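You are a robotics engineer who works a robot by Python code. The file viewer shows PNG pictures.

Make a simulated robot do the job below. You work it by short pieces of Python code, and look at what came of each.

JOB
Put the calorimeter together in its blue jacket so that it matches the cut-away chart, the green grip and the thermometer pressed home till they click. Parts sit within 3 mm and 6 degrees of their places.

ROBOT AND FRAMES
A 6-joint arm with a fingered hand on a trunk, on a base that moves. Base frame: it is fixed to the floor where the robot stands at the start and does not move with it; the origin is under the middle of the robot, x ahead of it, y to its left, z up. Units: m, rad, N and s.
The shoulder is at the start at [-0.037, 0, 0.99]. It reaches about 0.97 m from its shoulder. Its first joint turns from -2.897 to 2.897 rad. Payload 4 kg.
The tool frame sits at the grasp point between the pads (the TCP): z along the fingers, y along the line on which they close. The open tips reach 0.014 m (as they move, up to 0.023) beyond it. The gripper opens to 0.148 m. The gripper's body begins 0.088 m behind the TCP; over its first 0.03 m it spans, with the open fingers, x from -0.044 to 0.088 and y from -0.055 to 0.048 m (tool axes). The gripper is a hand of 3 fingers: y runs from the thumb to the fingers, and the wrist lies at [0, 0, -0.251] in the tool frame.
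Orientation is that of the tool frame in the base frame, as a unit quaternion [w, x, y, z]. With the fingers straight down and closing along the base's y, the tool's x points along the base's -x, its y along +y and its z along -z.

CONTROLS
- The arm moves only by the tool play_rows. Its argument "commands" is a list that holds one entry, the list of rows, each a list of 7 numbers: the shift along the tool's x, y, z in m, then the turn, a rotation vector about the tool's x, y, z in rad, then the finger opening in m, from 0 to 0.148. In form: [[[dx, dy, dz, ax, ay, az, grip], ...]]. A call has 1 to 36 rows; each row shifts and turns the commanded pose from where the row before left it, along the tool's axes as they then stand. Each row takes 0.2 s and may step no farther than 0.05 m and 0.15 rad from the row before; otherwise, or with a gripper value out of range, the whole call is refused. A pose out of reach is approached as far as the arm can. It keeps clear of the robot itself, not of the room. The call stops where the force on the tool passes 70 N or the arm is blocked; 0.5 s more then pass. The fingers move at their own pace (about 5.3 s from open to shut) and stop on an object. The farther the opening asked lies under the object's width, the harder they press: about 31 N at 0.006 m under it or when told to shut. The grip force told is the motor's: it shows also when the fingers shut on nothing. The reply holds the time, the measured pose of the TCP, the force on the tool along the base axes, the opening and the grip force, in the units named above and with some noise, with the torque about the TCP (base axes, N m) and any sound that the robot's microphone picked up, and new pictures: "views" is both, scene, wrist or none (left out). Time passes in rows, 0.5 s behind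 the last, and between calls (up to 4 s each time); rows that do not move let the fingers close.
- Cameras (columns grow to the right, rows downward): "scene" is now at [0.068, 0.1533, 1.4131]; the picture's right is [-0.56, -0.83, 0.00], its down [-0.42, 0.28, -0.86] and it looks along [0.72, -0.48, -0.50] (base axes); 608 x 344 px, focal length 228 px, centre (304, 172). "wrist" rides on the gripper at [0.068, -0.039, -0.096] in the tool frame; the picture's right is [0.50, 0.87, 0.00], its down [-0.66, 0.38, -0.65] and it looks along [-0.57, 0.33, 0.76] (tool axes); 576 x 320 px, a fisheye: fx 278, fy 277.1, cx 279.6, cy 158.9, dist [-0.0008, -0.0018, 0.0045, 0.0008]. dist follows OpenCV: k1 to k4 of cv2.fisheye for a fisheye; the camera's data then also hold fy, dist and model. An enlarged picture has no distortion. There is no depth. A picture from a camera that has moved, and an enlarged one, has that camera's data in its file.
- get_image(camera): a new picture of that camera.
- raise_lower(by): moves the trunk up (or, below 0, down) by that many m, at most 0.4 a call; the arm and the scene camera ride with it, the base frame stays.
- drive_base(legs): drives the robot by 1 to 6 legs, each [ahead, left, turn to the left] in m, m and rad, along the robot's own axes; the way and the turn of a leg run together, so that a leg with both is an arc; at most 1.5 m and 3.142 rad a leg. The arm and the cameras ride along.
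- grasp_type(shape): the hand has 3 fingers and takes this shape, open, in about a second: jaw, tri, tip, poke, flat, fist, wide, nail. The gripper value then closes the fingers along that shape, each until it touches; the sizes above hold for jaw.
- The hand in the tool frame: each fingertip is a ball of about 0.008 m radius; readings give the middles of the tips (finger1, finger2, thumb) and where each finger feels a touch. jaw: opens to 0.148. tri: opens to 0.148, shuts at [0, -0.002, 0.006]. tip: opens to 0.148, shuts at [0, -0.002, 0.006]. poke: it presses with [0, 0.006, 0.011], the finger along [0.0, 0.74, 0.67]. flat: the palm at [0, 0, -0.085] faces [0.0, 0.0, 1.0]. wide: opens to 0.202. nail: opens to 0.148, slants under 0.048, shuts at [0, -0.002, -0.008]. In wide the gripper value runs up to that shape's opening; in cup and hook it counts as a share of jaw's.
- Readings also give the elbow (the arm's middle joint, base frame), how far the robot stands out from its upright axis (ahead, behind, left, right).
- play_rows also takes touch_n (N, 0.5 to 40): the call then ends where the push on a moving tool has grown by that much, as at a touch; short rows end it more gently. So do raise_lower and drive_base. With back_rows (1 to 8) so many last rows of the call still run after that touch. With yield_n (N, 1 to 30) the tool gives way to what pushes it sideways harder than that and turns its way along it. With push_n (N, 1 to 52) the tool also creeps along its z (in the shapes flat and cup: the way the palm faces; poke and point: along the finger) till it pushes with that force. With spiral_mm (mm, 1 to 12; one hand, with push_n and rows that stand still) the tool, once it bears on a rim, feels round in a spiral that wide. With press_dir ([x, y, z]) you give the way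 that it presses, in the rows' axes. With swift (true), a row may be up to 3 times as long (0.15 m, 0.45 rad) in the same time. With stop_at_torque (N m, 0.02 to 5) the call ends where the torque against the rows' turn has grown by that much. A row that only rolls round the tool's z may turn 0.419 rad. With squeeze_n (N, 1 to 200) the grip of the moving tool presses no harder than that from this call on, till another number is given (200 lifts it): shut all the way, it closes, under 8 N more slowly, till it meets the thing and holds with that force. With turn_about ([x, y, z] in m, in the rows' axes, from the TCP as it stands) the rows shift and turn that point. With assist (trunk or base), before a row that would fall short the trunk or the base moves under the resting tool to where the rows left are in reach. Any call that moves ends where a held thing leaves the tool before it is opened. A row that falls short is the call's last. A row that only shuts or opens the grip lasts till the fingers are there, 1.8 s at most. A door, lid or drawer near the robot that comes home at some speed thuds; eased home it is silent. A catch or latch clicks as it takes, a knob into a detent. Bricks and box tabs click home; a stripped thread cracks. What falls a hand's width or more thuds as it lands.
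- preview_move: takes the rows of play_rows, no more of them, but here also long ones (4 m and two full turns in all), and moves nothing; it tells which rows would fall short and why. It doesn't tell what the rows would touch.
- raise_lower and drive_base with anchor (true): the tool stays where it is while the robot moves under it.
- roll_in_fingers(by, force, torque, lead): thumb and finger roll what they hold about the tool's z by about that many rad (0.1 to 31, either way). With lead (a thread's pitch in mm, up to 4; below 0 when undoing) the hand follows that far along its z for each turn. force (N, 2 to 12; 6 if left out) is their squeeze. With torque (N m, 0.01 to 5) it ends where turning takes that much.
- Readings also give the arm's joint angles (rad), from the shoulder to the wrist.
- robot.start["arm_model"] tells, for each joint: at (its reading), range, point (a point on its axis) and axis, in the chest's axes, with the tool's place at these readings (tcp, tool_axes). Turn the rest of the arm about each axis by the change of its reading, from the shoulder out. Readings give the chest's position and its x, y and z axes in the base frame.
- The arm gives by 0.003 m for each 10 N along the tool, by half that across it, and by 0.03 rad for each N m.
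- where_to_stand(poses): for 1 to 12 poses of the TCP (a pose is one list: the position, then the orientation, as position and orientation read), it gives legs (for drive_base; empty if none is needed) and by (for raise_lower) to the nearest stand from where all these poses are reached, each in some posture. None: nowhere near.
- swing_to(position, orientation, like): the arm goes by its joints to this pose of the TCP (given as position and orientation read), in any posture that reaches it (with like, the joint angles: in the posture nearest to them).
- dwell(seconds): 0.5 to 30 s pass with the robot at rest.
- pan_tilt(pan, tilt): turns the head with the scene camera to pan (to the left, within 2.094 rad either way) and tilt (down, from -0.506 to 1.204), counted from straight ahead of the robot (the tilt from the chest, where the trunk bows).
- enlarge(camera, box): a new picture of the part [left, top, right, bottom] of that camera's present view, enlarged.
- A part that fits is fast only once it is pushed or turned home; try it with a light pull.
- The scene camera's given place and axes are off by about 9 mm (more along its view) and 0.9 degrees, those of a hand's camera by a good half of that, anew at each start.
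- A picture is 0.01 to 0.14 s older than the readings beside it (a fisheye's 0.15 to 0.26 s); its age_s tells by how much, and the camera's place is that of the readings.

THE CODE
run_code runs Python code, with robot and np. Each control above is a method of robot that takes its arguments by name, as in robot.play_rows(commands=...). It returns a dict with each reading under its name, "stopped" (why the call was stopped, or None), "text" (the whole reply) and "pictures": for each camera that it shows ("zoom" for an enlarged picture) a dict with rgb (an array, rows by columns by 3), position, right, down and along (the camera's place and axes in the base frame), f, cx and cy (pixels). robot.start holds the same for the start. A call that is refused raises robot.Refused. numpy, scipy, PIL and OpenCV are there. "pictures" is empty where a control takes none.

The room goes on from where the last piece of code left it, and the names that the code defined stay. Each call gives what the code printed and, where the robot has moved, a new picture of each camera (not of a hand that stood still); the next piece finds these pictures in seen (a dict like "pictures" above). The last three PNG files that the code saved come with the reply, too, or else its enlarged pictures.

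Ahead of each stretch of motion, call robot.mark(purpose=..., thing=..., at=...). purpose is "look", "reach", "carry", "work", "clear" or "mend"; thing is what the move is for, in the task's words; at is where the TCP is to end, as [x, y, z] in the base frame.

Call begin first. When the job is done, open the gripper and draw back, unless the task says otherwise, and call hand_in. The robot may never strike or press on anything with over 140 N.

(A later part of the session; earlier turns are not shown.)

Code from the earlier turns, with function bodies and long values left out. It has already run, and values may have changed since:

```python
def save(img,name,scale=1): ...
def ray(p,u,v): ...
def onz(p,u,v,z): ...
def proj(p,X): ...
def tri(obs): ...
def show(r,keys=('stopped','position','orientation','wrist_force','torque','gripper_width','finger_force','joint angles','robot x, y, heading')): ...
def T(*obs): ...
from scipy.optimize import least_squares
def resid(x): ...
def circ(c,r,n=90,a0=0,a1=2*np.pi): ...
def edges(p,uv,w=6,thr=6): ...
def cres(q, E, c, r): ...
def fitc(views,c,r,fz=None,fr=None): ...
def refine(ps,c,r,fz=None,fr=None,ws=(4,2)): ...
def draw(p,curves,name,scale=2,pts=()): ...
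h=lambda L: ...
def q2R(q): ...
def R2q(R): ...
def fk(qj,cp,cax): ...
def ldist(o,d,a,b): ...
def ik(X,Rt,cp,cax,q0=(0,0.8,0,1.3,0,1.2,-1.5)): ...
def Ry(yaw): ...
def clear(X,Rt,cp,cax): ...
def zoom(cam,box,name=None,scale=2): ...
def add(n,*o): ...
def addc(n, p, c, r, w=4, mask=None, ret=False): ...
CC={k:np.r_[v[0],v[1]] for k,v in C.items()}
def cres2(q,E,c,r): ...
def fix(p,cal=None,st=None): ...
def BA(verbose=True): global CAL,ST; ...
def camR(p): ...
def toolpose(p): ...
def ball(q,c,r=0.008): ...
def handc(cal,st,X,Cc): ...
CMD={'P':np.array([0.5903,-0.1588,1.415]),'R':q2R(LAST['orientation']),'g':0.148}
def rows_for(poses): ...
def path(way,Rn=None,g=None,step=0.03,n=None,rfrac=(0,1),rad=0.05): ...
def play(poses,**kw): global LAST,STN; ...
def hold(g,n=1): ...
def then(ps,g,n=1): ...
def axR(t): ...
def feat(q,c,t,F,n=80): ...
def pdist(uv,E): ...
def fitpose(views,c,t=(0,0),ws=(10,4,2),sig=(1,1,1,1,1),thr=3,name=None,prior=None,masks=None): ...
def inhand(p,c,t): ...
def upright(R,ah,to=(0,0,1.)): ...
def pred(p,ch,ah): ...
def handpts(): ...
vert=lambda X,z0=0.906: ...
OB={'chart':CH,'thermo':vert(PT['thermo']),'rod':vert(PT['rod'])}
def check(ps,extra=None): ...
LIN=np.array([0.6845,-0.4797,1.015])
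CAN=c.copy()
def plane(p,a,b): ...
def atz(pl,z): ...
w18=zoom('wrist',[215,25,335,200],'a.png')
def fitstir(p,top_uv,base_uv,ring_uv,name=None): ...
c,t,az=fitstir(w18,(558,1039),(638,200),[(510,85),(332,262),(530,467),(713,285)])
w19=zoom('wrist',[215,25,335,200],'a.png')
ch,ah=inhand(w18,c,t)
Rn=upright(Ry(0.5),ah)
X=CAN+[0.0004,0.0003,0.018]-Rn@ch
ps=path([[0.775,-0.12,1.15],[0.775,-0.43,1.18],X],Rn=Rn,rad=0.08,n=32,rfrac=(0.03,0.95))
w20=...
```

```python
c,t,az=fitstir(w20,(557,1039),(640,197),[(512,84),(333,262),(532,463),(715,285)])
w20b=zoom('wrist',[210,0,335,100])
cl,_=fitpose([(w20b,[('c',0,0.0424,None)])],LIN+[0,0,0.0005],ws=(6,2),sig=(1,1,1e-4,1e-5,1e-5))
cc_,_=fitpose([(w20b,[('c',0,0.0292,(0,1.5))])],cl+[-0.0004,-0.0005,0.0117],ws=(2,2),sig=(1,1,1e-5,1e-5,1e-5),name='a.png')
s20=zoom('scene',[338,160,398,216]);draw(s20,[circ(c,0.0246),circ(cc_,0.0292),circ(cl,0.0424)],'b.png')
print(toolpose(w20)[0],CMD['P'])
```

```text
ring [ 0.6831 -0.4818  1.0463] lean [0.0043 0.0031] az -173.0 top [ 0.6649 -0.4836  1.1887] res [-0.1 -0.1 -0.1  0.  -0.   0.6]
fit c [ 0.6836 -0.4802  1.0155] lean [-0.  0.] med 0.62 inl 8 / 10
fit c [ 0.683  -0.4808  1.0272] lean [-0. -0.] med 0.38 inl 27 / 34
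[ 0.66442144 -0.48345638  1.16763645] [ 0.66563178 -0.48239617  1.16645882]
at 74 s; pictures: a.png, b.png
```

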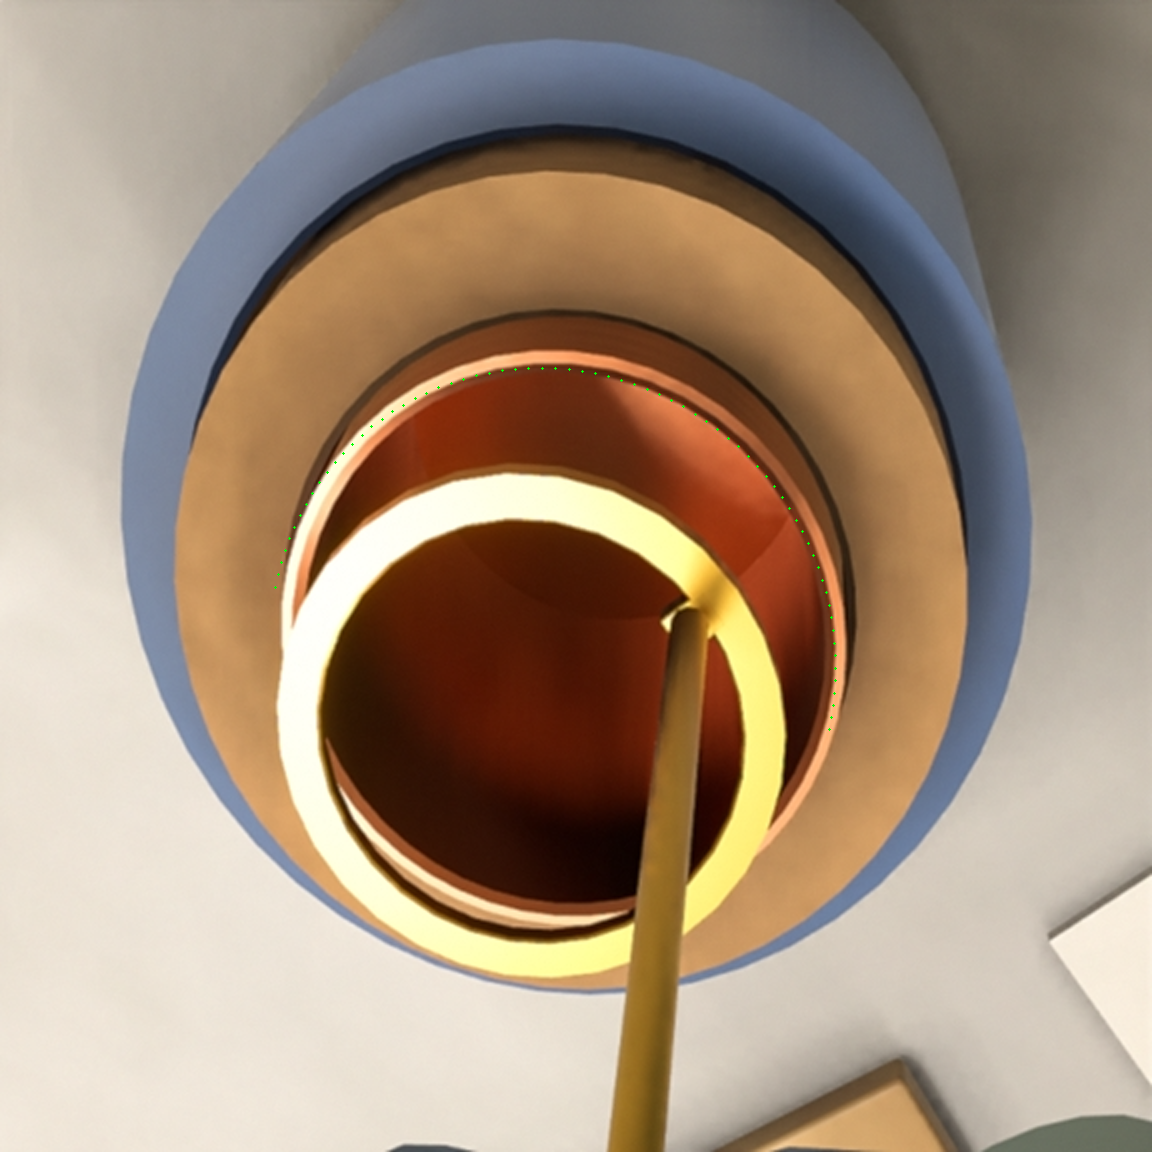

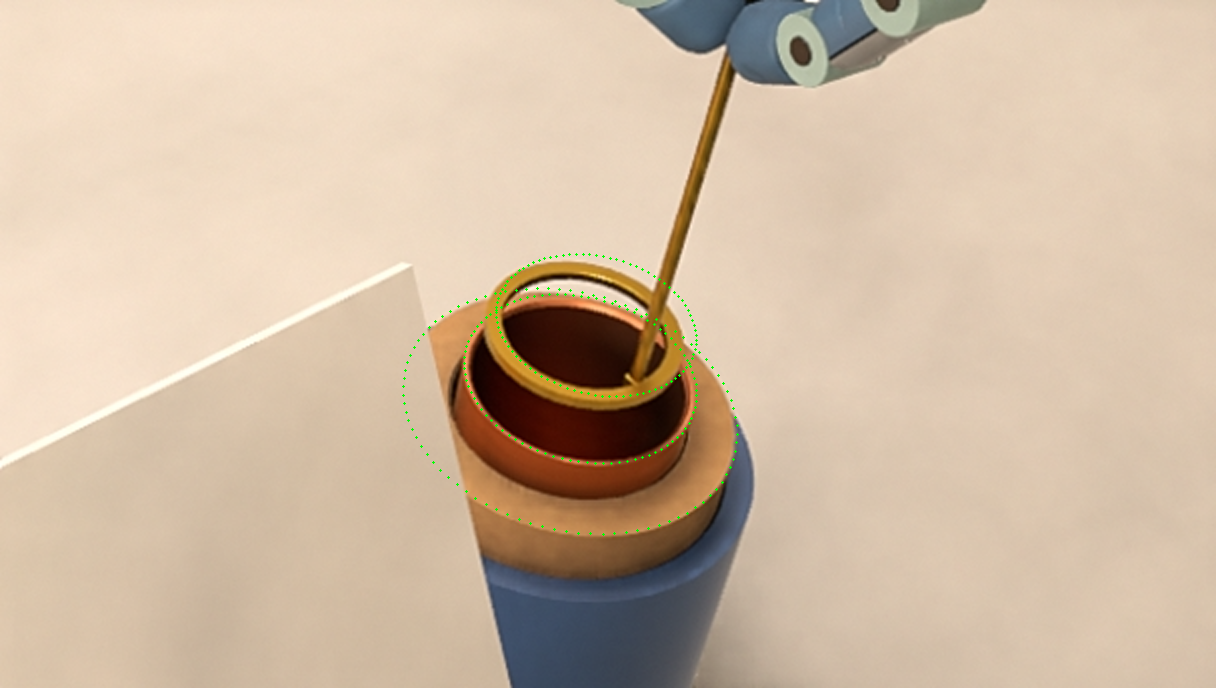

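```python
def cfit(p,pts,z,r,c0=None):
    c,r_,e=fitc([(p,h(pts))],np.r_[CAN[:2],z] if c0 is None else c0,r,fz=z);print(c.round(4),round(r_*2000,1),round(e,2));return c
def rel(items):
    # items: (picture, point on the ray to the thing, that picture's estimate of the reference)
    A=np.zeros((3,3));b=np.zeros(3)
    for p,X,ref in items:
        o=fix(p)['position'];d=X-o;d/=np.linalg.norm(d);M=np.eye(3)-np.outer(d,d);A+=M;b+=M@(X-ref)
    x=np.linalg.solve(A,b)
    miss=[np.linalg.norm(np.cross((X-fix(p)['position'])/np.linalg.norm(X-fix(p)['position']),X-ref-x)) for p,X,ref in items]
    print('rel mm',(x*1000).round(1),'miss',np.round(miss,4));return x
cw=cfit(w20b,[(550,350),(847,650),(282,615),(560,928),(770,460),(360,420)],1.0272,0.0292)
lw=cfit(w20b,[(555,171),(174,575),(968,595),(570,988)],1.0155,0.0424)
rw=cfit(w20b,[(525,474),(278,715),(786,735),(540,976)],1.0463,0.0246)
cs_=cfit(s20,[(555,293),(462,360),(600,465),(697,400)],1.0272,0.0292)
rs=cfit(s20,[(565,262),(486,315),(683,345),(603,401)],1.0463,0.0246)
d=rel([(w20b,rw,cw),(s20,rs,cs_)])
```

```text
[ 0.6814 -0.4817  1.0272] 58.4 1.29
[ 0.6817 -0.4812  1.0155] 84.5 0.27
[ 0.683  -0.4817  1.0463] 49.1 0.3
[ 0.6832 -0.4806  1.0272] 59.2 0.16
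[ 0.6827 -0.4778  1.0463] 48.3 0.24
rel mm [ 2.1  0.6 16. ] miss [0.0004 0.0004]
at 74 s; pictures: none, as the robot has not moved
```

```python
X=CMD['P']+[-0.0019,-0.0004,0]
robot.mark(purpose='carry',thing='ring stirrer',at=[float(X[0]),float(X[1]),1.06])
ps=[(np.array([X[0],X[1],z]),CMD['R'],CMD['g']) for z in np.r_[np.arange(1.163,1.067,-0.005),1.065,1.063,1.061,1.0595]]
r=play(ps,touch_n=2.5)
w21=zoom('wrist',[180,10,370,200],'a.png')
s21=zoom('scene',[338,160,398,216],'b.png')
```

```text
t: 79.1 | position: [0.6635, -0.4836, 1.059] | orientation: [0.023, -0.247, 0.969, -0.007] | wrist_force: [0.1, 0.3, -0.7] | torque: [-0.03, -0.01, -0.01] | gripper_width: 0.0054 | finger_force: 3.6 | fingertips: [[0.0073, 0.0042, 0.005], [-0.0069, 0.0043, 0.0057], [0.0, -0.009, 0.005]] | touch: [[0.0015, -0.0003, 0.0053], [-0.002, -0.0002, 0.0042], [-0.0001, -0.0026, 0.0048]] | joint angles: [0.485, 0.251, 0.0, 1.948, 0.079, 0.829, -2.608] | joints allow a turn about the tool's z of: [5.585, -0.349] | robot x, y, heading: [0.2623, -0.281, 0.005] | chest position: [0.2276, -0.2809, 1.165] | chest axes: [[0.9966, -0.0008, -0.0826], [0.0008, 1.0, 0.0], [0.0826, 0.0, 0.9966]]
  off cmd mm [-0.2 -0.8 -0.5] rad [-0.003  -0.0004 -0.0009]
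at 79 s; pictures: scene, wrist, a.png, b.png
```

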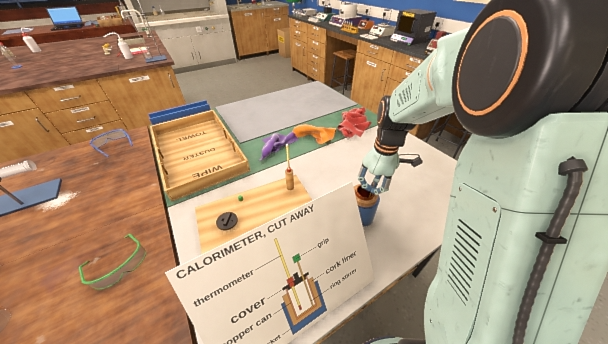

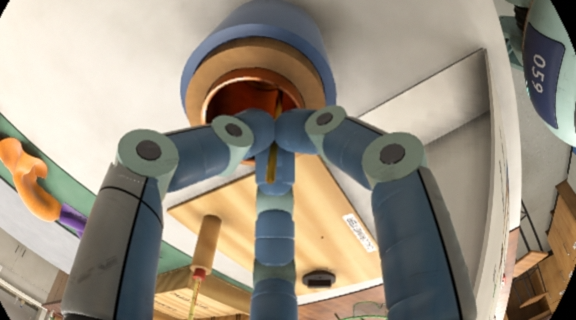

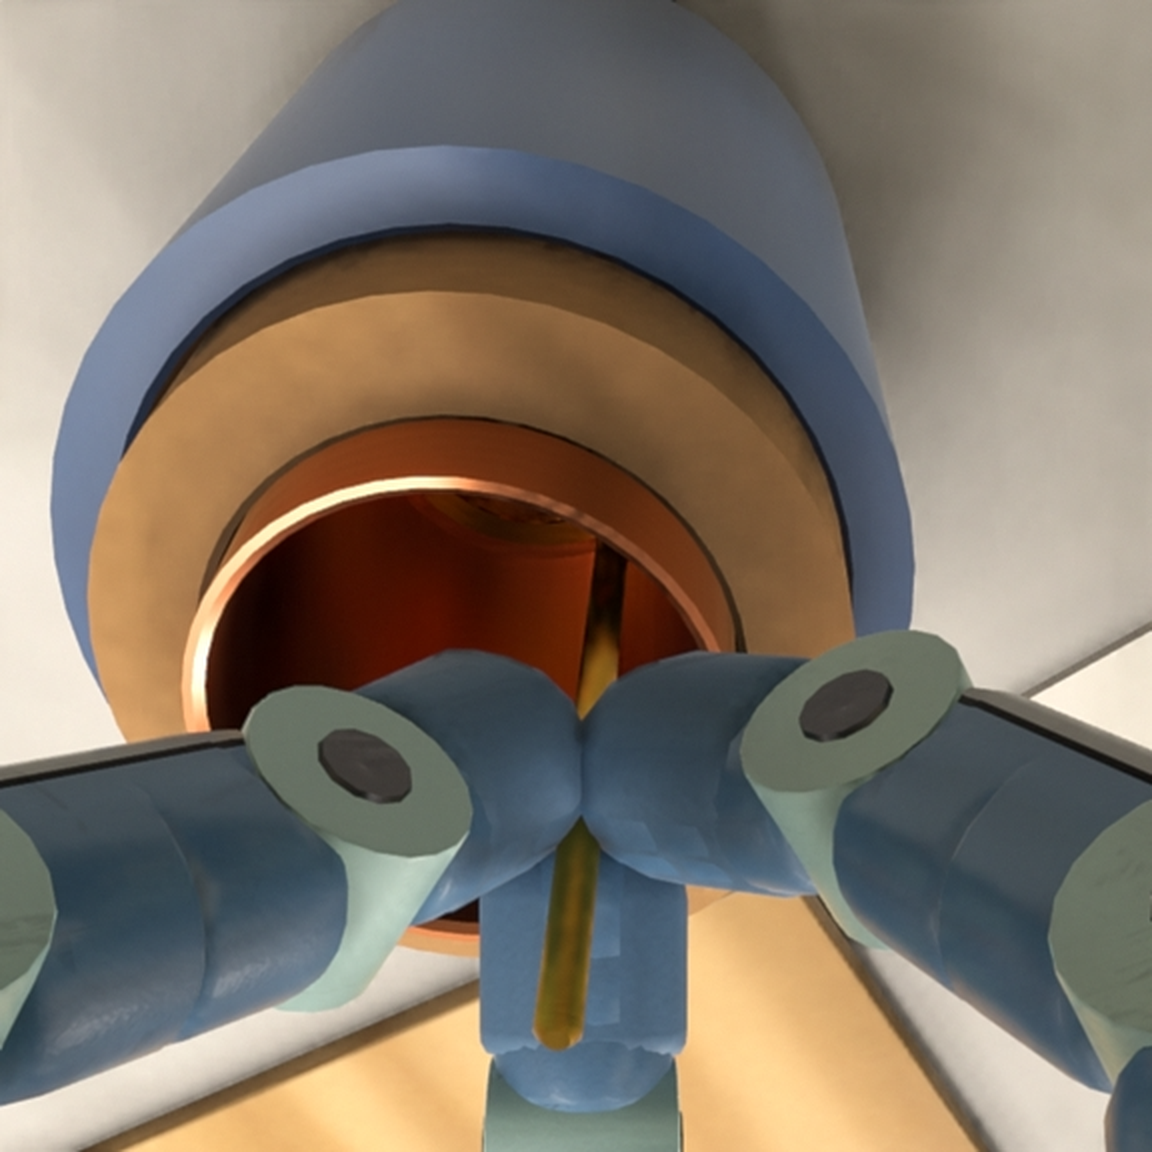

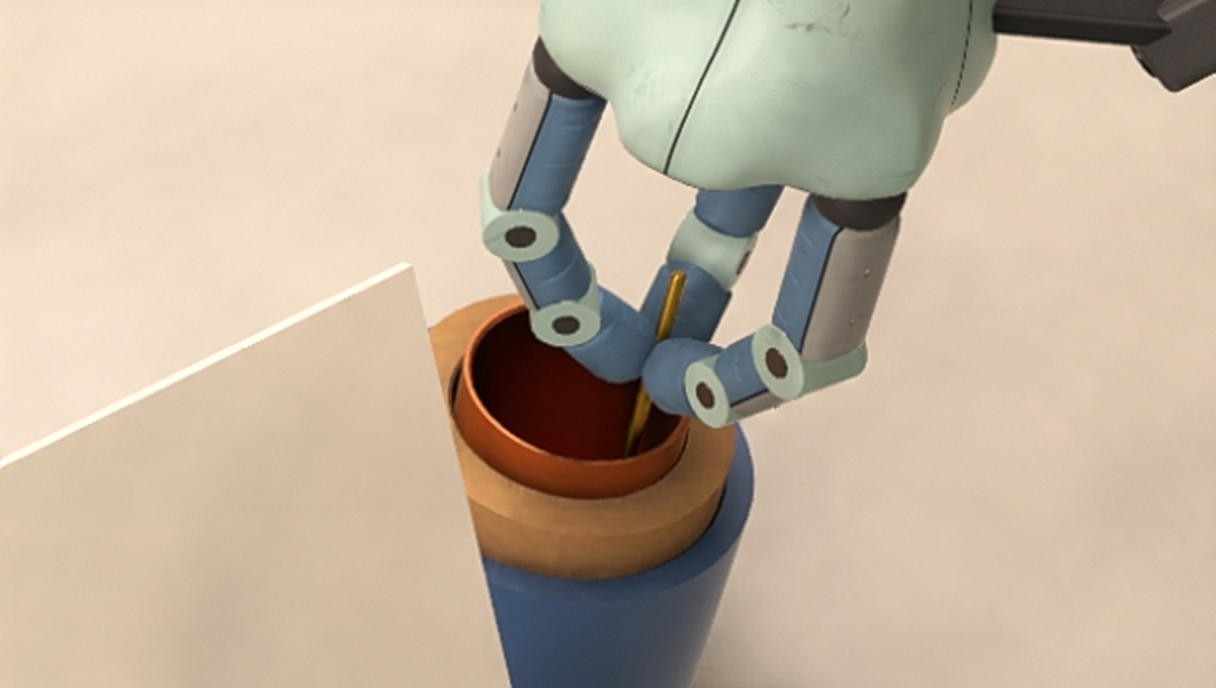

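```python
X=CMD['P']+[0,0,0.058]
robot.mark(purpose='clear',thing='ring stirrer',at=X.tolist())
r=play(hold(0.022)+path([X],g=0.06,step=0.018,Rn=Ry(0.5)))
w22=zoom('wrist',[185,0,355,160],'a.png')
s22=zoom('scene',[338,160,398,216],'b.png')
```

```text
t: 81.2 | position: [0.6638, -0.4816, 1.1186] | orientation: [0.002, -0.247, 0.969, 0.0] | wrist_force: [-0.5, -0.6, -0.4] | torque: [0.02, 0.01, -0.01] | gripper_width: 0.0592 | finger_force: 0.1 | fingertips: [[0.0323, 0.019, 0.0059], [-0.0326, 0.0184, 0.0061], [-0.0001, -0.0378, 0.0065]] | joint angles: [0.476, 0.197, 0.0, 1.834, 0.045, 1.033, -2.571] | joints allow a turn about the tool's z of: [5.585, -0.349] | robot x, y, heading: [0.2623, -0.281, 0.005] | chest position: [0.2277, -0.281, 1.165] | chest axes: [[0.9966, -0.0008, -0.0826], [0.0008, 1.0, 0.0], [0.0826, -0.0001, 0.9966]]
  off cmd mm [0.1 1.2 1.1] rad [ 0.001  -0.0039 -0.0008]
at 81 s; pictures: scene, wrist, a.png, b.png
```

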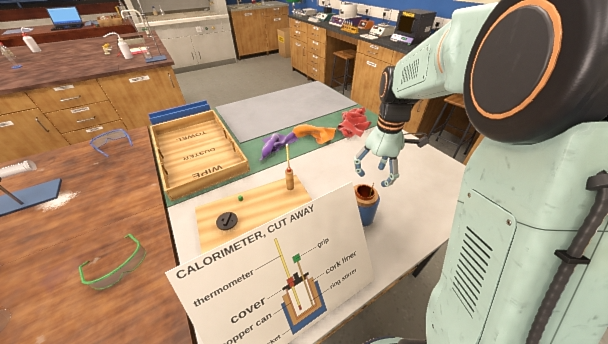

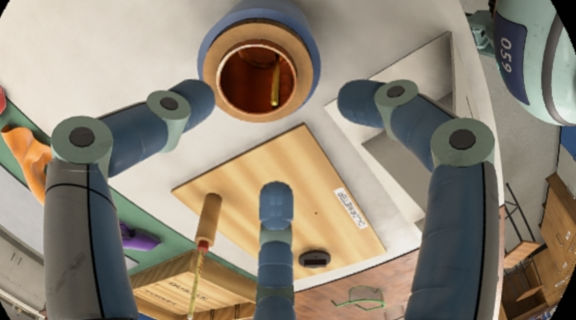

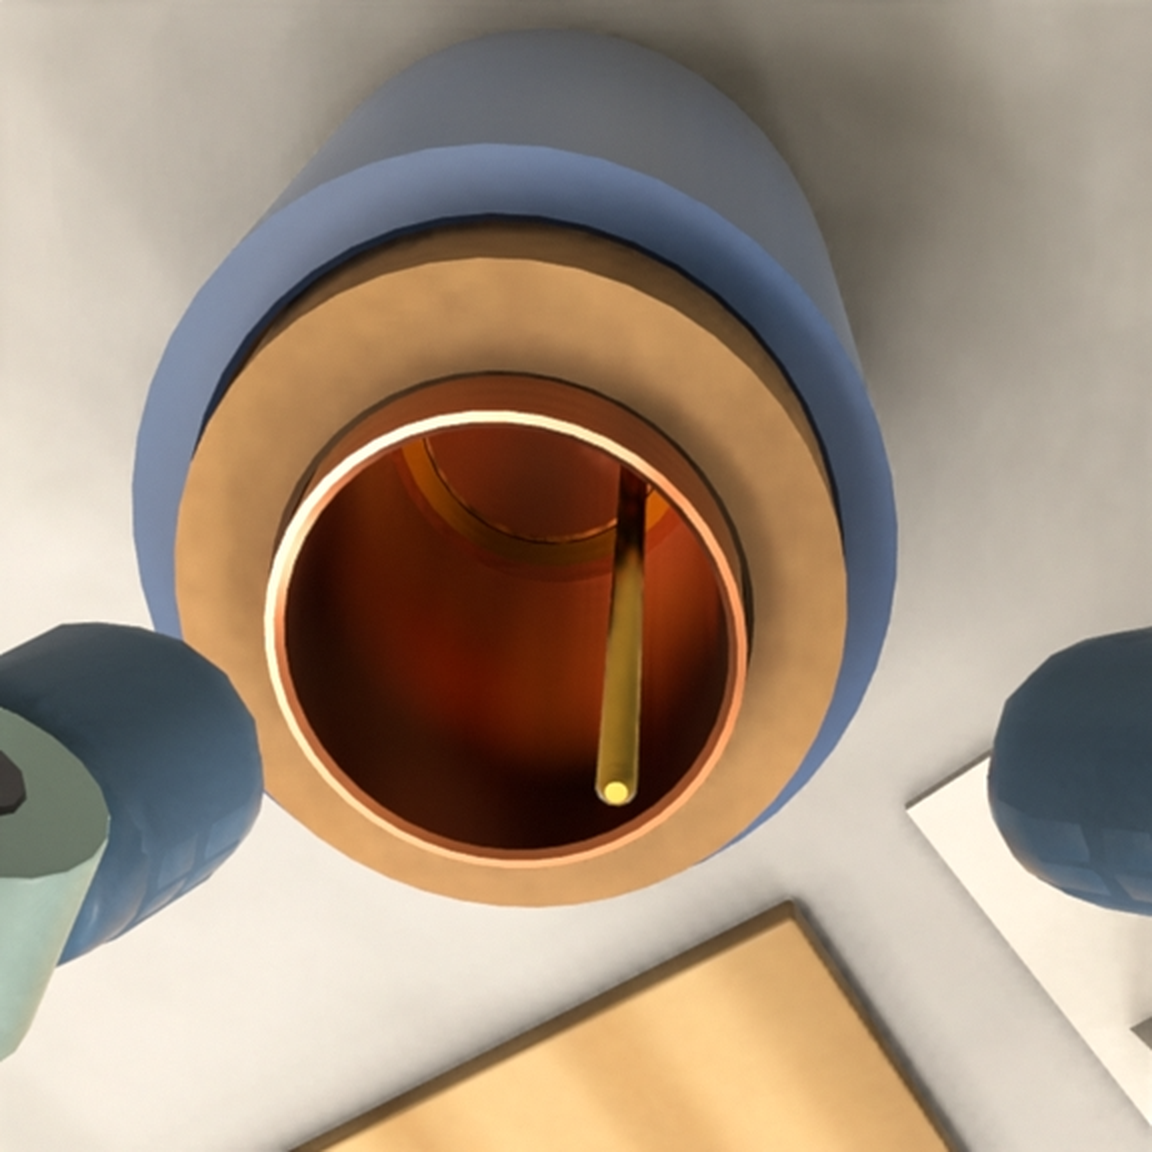

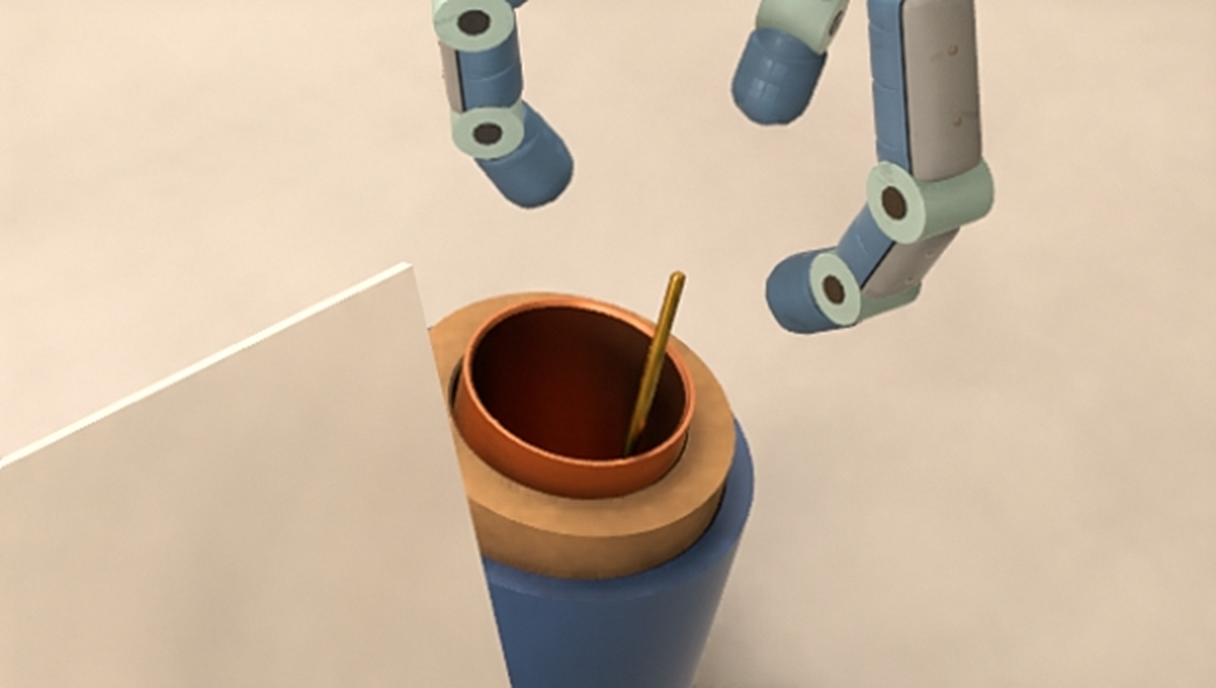

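```python
def cfull(p,pts,r,z,ws=(2,2),part=None):
    c,_,_=fitc([(p,h(pts))],np.r_[CAN[:2],z],r,fz=z,fr=r)
    return fitpose([(p,[('c',0,r,part)])],c,ws=ws,sig=(1,1,1,1e-5,1e-5))[0]
lw=cfull(w22,[(510,258),(175,565),(847,615),(530,907)],0.0424,1.0155)
cw=cfull(w22,[(495,410),(264,620),(747,655),(520,868)],0.0292,1.0272)
jw=cfull(w22,[(500,143),(132,490),(898,535)],0.0511,0.998,part=(0,1.7))
ls=cfull(s22,[(520,292),(735,435),(600,536),(500,512)],0.0424,1.0155)
cs_=cfull(s22,[(555,299),(462,360),(600,465),(695,400)],0.0292,1.0272)
print('can inner',fitc([(w22,h([(286,625),(726,655),(520,849),(350,785),(670,795)]))],cw,0.027,fz=cw[2]-0.001))
rw=onz(fix(w22),615.5/2,791/2,1.081);rs=onz(fix(s22),678/2,275/2,1.081);print(rw,rs,tri([(fix(w22),615.5/2,791/2),(fix(s22),678/2,275/2)]))
cs2=cfit(s22,[(555,299),(462,360),(600,465),(695,400)],cw[2],0.0292)
d=rel([(w22,rw,cw),(s22,rs,cs2)]);print(np.degrees(np.arctan2(d[1],d[0])),np.hypot(*d[:2]))
print('can by both',tri([(fix(w22),*proj(fix(w22),cw)),(fix(s22),*proj(fix(s22),cs_))]))
```

```text
fit c [ 0.6842 -0.4802  1.0155] lean [0. 0.] med 0.2 inl 53 / 53
fit c [ 0.6838 -0.4806  1.027 ] lean [ 0. -0.] med 0.05 inl 60 / 60
fit c [ 0.6849 -0.4801  0.9993] lean [ 0. -0.] med 0.18 inl 57 / 57
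fit c [ 0.6849 -0.4815  1.0123] lean [ 0. -0.] med 0.08 inl 45 / 45
fit c [ 0.6812 -0.4787  1.0294] lean [-0.  0.] med 0.26 inl 29 / 30
can inner (array([ 0.68421554, -0.48007413,  1.02595356]), np.float64(0.026864931174492398), np.float64(0.7188812247968241))
[ 0.6647043  -0.48373776  1.081     ] [ 0.6635108  -0.48390561  1.081     ] (array([ 0.66418104, -0.48396697,  1.08094385]), [array([ 1.8, -2.4]), array([-0.8, -0.9])])
[ 0.6825 -0.4799  1.027 ] 58.1 0.5
rel mm [-19.4  -3.5  54.7] miss [0.0001 0.0001]
-169.79031588187462 0.01971340005265897
can by both (array([ 0.68357533, -0.48062044,  1.02653597]), [array([ 0.8, -1.2]), array([-0.5, -0.5])])
at 81 s; pictures: none, as the robot has not moved
```

```python
CAN=np.array([0.6838,-0.4806,1.027]);RODREL=np.array([-0.0194,-0.0035,0.0543]);OB['rod']=vert(CAN+RODREL,1.0)
X=np.array([0.8390,-0.0505,0.9245])
robot.mark(purpose='reach',thing='cover',at=X.tolist())
ps=path([[0.775,-0.44,1.13],[0.80,-0.14,1.05],X+[0,0,0.07],X+[0,0,0.028]],Rn=Ry(0.70),g=0.09,step=0.03,rad=0.08)
ps+=[(X+[0,0,dz],Ry(0.70),0.09) for dz in (0.015,0.006,0.001,0)]
if check(ps)>0.015:
    r=play(ps)
    w23=zoom('wrist',[160,50,400,240],'a.png')
    s23=zoom('scene',[195,190,255,246],'b.png')
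```

```text
clear {'chart': 0.074, 'thermo': 0.062, 'rod': 0.032} rows 23 max step 0.038 0.013
t: 86.2 | position: [0.8387, -0.0513, 0.9246] | orientation: [-0.002, -0.344, 0.939, 0.001] | wrist_force: [-0.3, -0.7, 0.0] | torque: [-0.04, 0.0, 0.0] | gripper_width: 0.0896 | finger_force: 0.0 | fingertips: [[0.0465, 0.0265, 0.0061], [-0.046, 0.0261, 0.0062], [0.0002, -0.0527, 0.0057]] | joint angles: [-0.377, 0.871, 0.0, 1.257, -0.038, 0.939, -1.874] | joints allow a turn about the tool's z of: [4.887, -1.047] | robot x, y, heading: [0.2623, -0.281, 0.005] | chest position: [0.2277, -0.281, 1.165] | chest axes: [[0.9966, -0.0008, -0.0826], [0.0008, 1.0, 0.0], [0.0826, -0.0001, 0.9966]]
  off cmd mm [-0.3 -0.8  0.1] rad [0.0005 0.0044 0.0023]
at 86 s; pictures: scene, wrist, a.png, b.png
```

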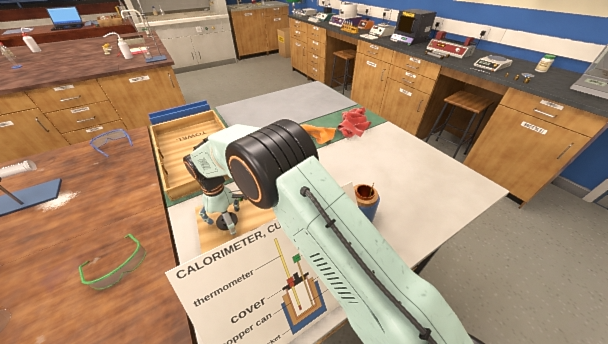

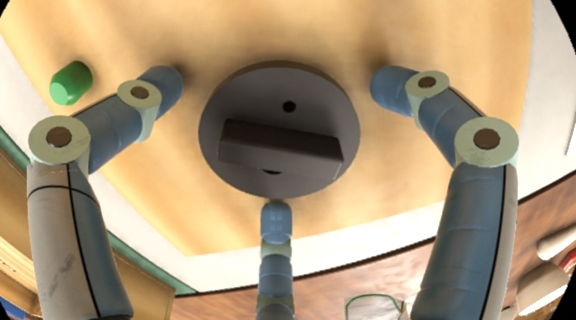

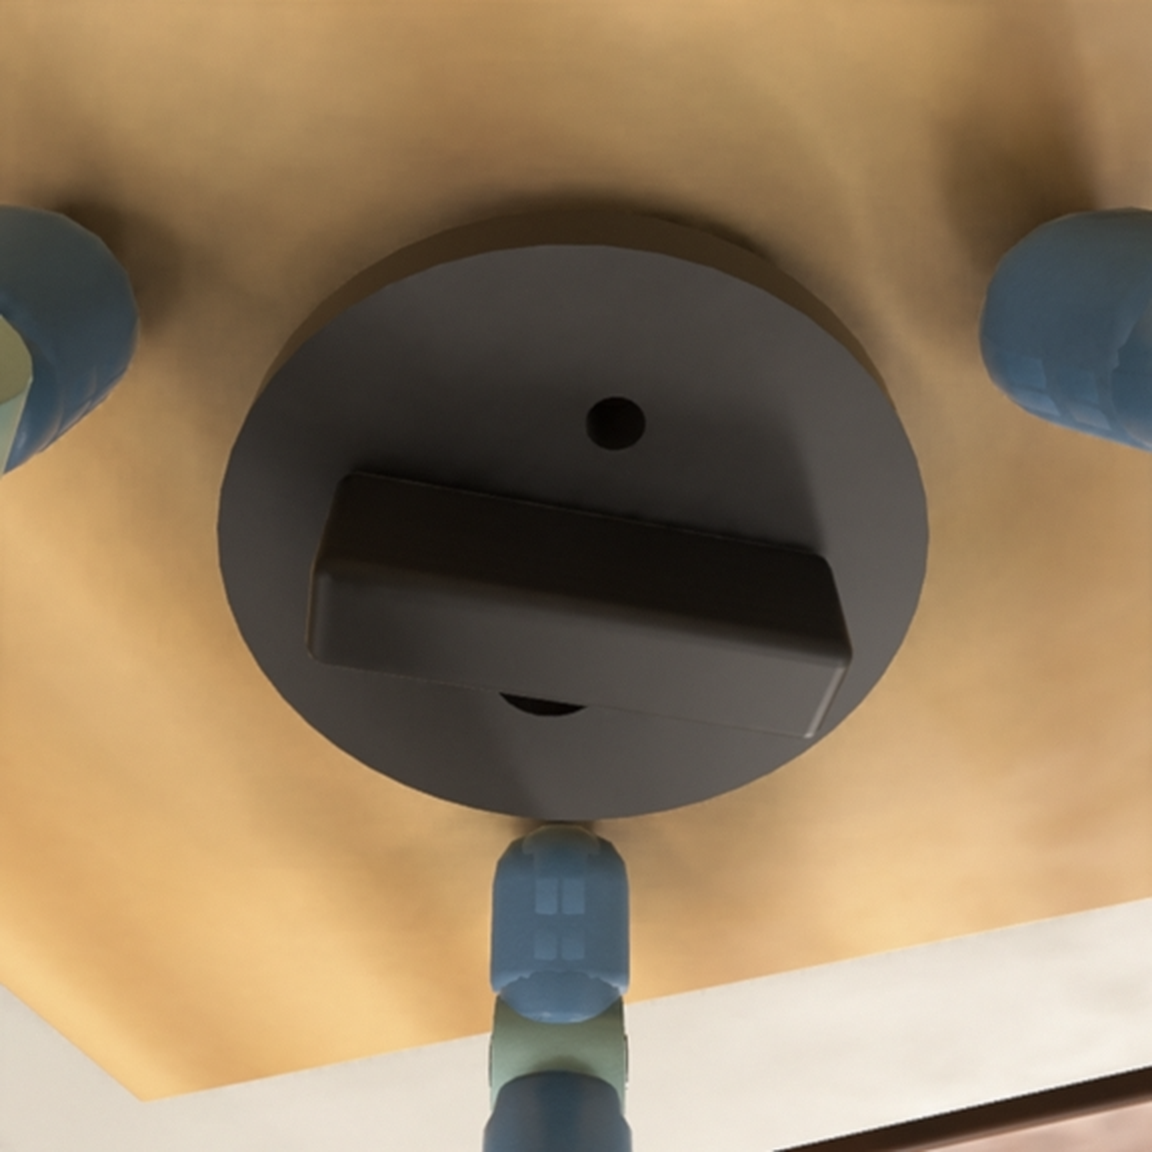

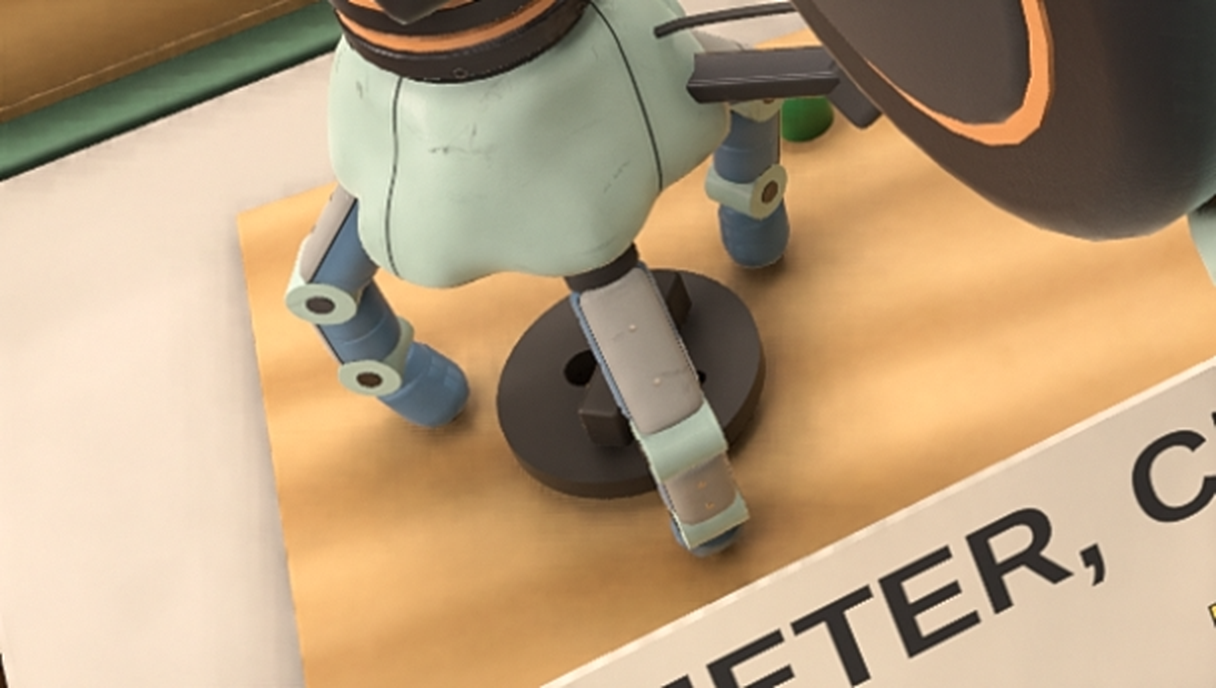

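```python
c0,_,_=fitc([(w23,h([(570,244),(217,525),(929,535),(565,820)]))],CC['cover'][:3],0.0351,fr=0.0351)
c,t=fitpose([(w23,[('c',0,0.0351,None)])],c0,ws=(2,2),sig=(1,1,1,1e-4,1e-4),thr=2)
Pt,Rt=toolpose(w23);print(c-Pt,Pt)
q=fix(w23);print('hole',onz(q,615.5/2,423/2,c[2])-c)
for dz in (0.006,0.007,0.008,0.009): print(dz,proj(q,feat(q,c,t,('c',-dz,0.0351,(0,0.5))))[:,1].min()*2)
wg23=zoom('wrist',[40,50,105,115],'b.png')
if abs((c-Pt)[2]+0.0015)<0.0015:
    r=play(hold(0.063,2),squeeze_n=10)
    w24=zoom('wrist',[160,50,400,240],'a.png')
```

```text
fit c [ 0.8382 -0.0523  0.9242] lean [ 0. -0.] med 0.03 inl 60 / 60
[-0.00134011  0.00072537 -0.0012174 ] [ 0.83950613 -0.05301963  0.92540151]
hole [-0.00993121 -0.01634412  0.        ]
0.006 217.25321855539028
0.007 212.93809649677172
0.008 208.68745790302887
0.009 204.49986807116375
t: 87.4 | position: [0.8387, -0.0512, 0.9246] | orientation: [-0.002, -0.344, 0.939, 0.001] | wrist_force: [-0.1, -0.3, 0.5] | mean force: [0.06, 0.13, -0.15] | torque: [0.01, 0.02, 0.02] | gripper_width: 0.0654 | finger_force: 9.5 | fingertips: [[0.0348, 0.0194, 0.0067], [-0.0346, 0.0208, 0.0049], [-0.0003, -0.0399, 0.0047]] | touch: [[0.031, 0.0165, 0.0059], [-0.0293, 0.0179, 0.0047], [0.0004, -0.0349, 0.0047]] | joint angles: [-0.377, 0.871, 0.0, 1.258, -0.038, 0.939, -1.874] | joints allow a turn about the tool's z of: [4.887, -1.047] | robot x, y, heading: [0.2623, -0.281, 0.005] | chest position: [0.2277, -0.2809, 1.165] | chest axes: [[0.9966, -0.0008, -0.0827], [0.0008, 1.0, 0.0], [0.0827, -0.0001, 0.9966]]
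  off cmd mm [-0.3 -0.7  0.1] rad [0.0005 0.0044 0.0023]
at 87 s; pictures: scene, wrist, b.png, a.png
```

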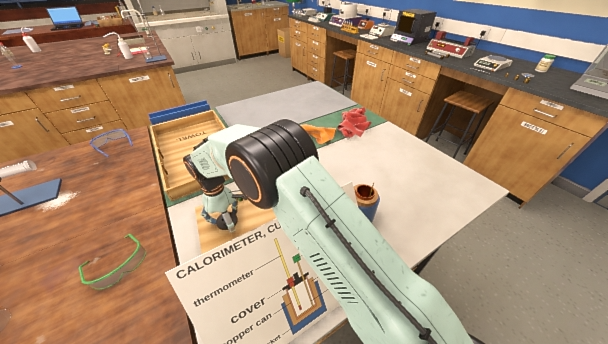

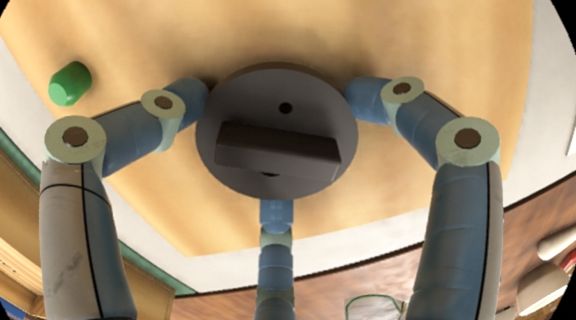

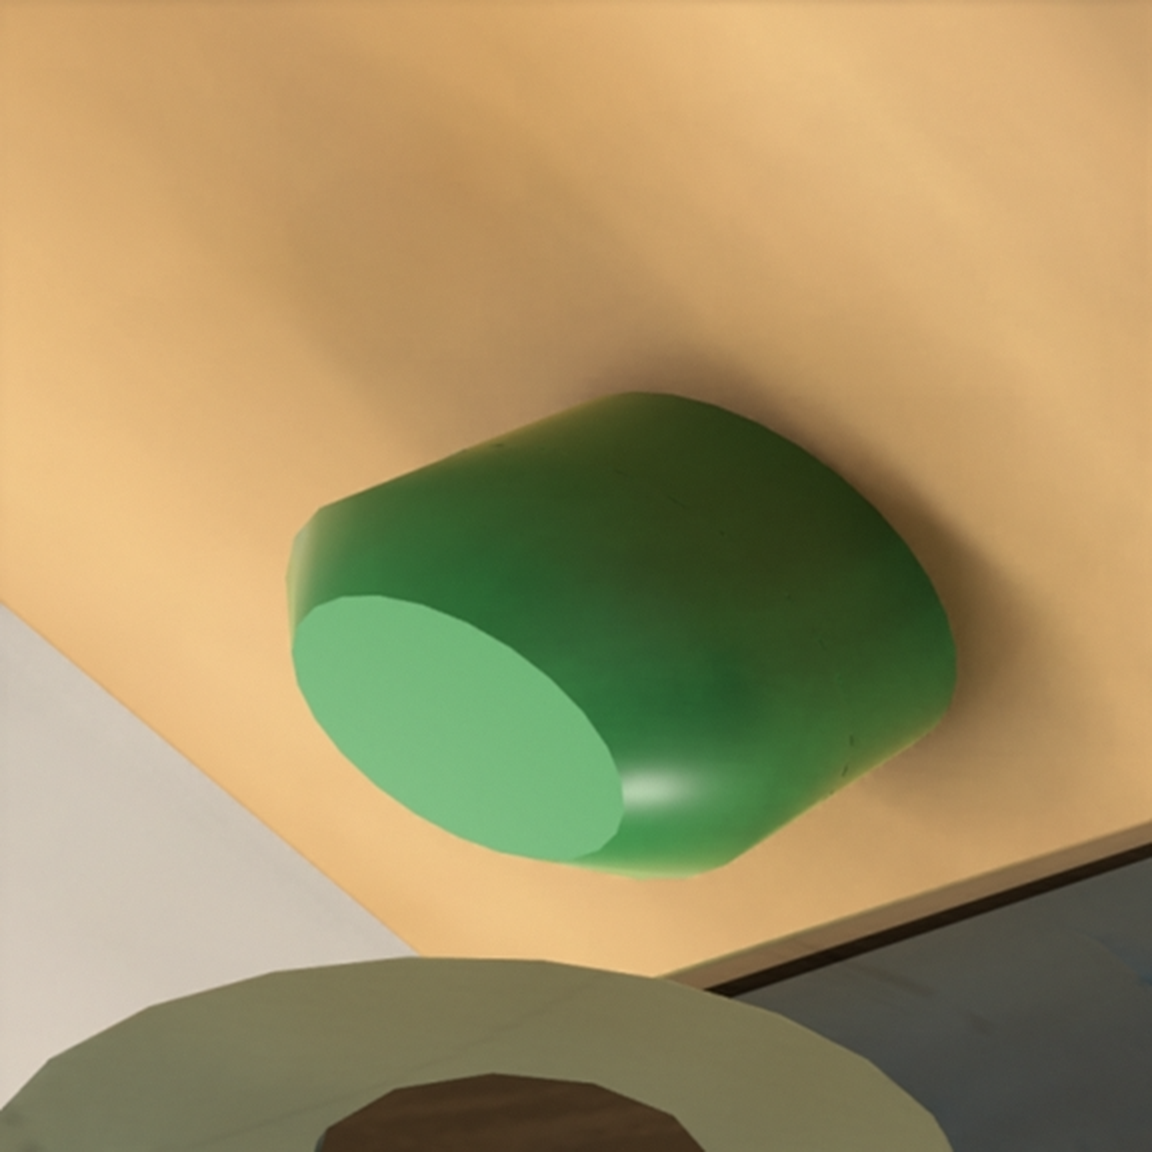

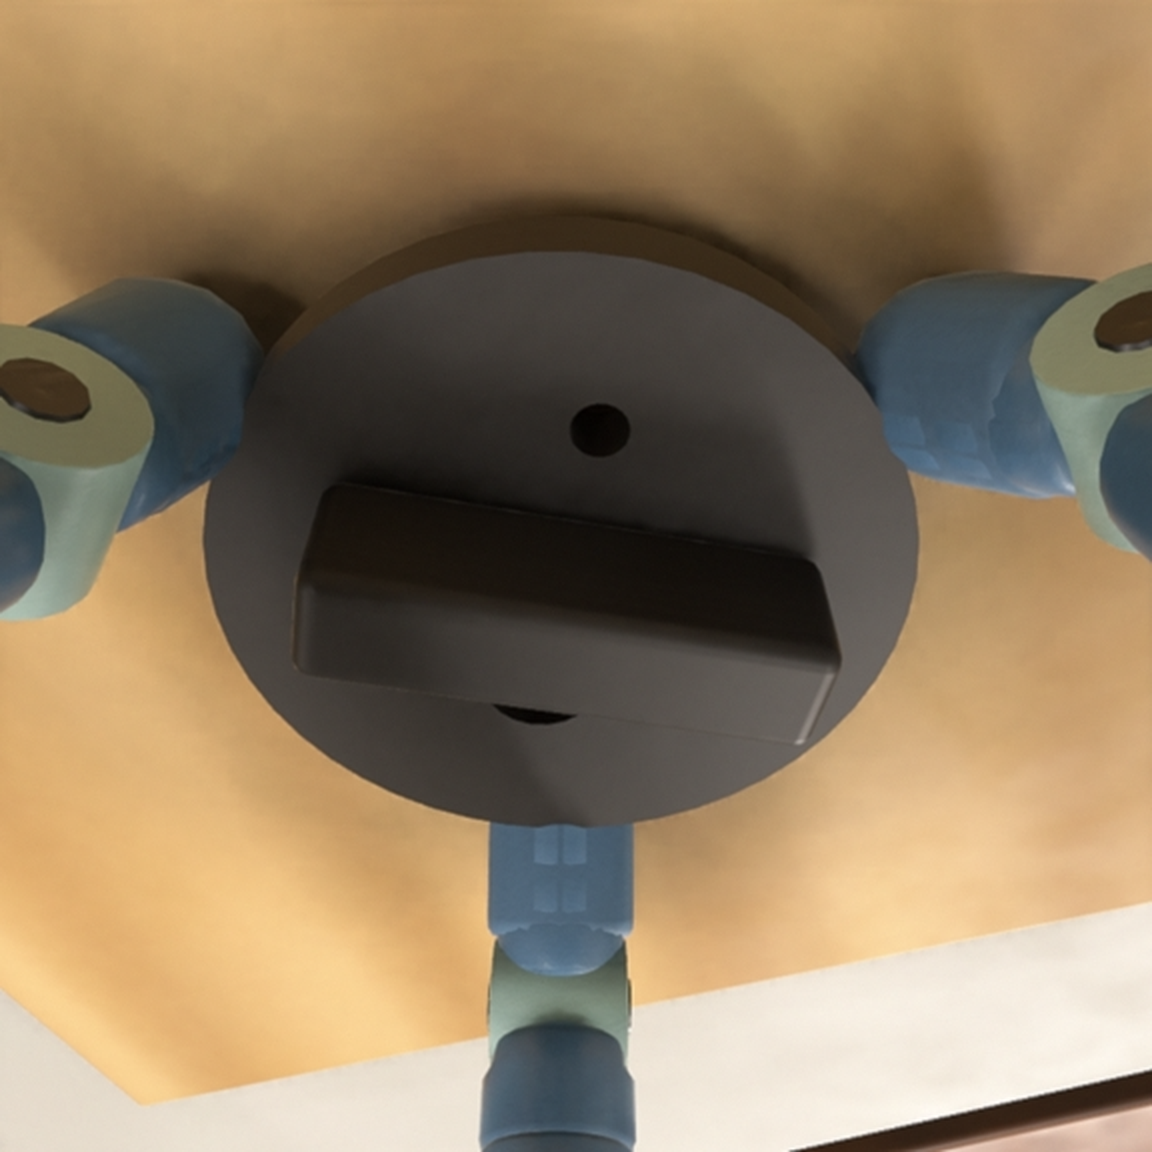

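```python
FC=[('c',0,0.0351,None)]
c0,_,_=fitc([(w24,h([(560,251),(203,540),(919,540),(560,828)]))],CC['cover'][:3],0.0351,fr=0.0351)
c,t=fitpose([(w24,FC)],c0,ws=(2,2),thr=2)
def onplane(p,u,v,c,t):
    q=fix(p);d=ray(q,u/2,v/2);n=axR(t)[:,2];return q['position']+d*((c-q['position'])@n)/(d@n)
hl=onplane(w24,600,430,c,t);Pt,Rt=toolpose(w24);ch,ah=inhand(w24,c,t);hh=Rt.T@(hl-Pt);print(ch,ah,hh,np.linalg.norm(hl-c))
v=Ry(0)@(hh-ch);yaw=np.arctan2(RODREL[1],RODREL[0])-np.arctan2(v[1],v[0]);yaw=(yaw+np.pi)%(2*np.pi)-np.pi;print(yaw)
Rn=upright(Ry(yaw),ah);X=CAN+RODREL+[0.0004,0.0006,0.06]-Rn@hh;print(X)
robot.mark(purpose='carry',thing='cover',at=[float(X[0]),float(X[1]),1.036])
ps=path([CMD['P']+[0,0,0.07],[0.79,-0.16,1.08],[0.772,-0.44,1.165],X+[0,0,0.025],X],Rn=Rn,rad=0.07,step=0.026,rfrac=(0.1,0.9))
if check(ps,np.array([[0,0,0.0,0.036]]))>0.015:
    r=play(ps)
    w25=zoom('wrist',[170,0,390,215],'a.png')
    w25b=zoom('wrist',[235,10,325,90],'b.png')
    s25=zoom('scene',[340,155,400,211],'c.png')
```

```text
fit c [ 0.8393 -0.0525  0.9252] lean [0.0004 0.    ] med 0.06 inl 54 / 57
[-0.0001496   0.00048359  0.0001126 ] [ 1.64541412e-03  5.56912263e-04 -9.99998491e-01] [ 0.01792115 -0.00579476  0.00013884] 0.01913035549387233
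-0.15589264477831488
[ 0.68340373 -0.48055808  1.14141258]
clear {'chart': 0.057, 'thermo': 0.069, 'rod': 0.027} rows 24 max step 0.033 0.057
t: 92.6 | position: [0.6834, -0.4806, 1.1419] | orientation: [0.0, 0.08, 0.997, -0.002] | wrist_force: [-0.1, 0.1, -0.9] | torque: [-0.02, 0.02, 0.01] | gripper_width: 0.0658 | finger_force: 10.2 | fingertips: [[0.035, 0.0197, 0.0054], [-0.0346, 0.0208, 0.0049], [-0.0003, -0.0399, 0.0047]] | touch: [[0.0301, 0.0168, 0.0048], [-0.0302, 0.0172, 0.005], [-0.0005, -0.0344, 0.0047]] | joint angles: [0.454, 0.215, 0.0, 1.735, 0.035, 1.115, -1.88] | joints allow a turn about the tool's z of: [4.887, -1.047] | robot x, y, heading: [0.2623, -0.281, 0.005] | chest position: [0.2278, -0.281, 1.165] | chest axes: [[0.9966, -0.0008, -0.0828], [0.0008, 1.0, 0.0001], [0.0828, -0.0001, 0.9966]]
  off cmd mm [-0.  -0.   0.5] rad [-0.0048 -0.0012 -0.0042]
at 93 s; pictures: scene, wrist, a.png, b.png, c.png
```

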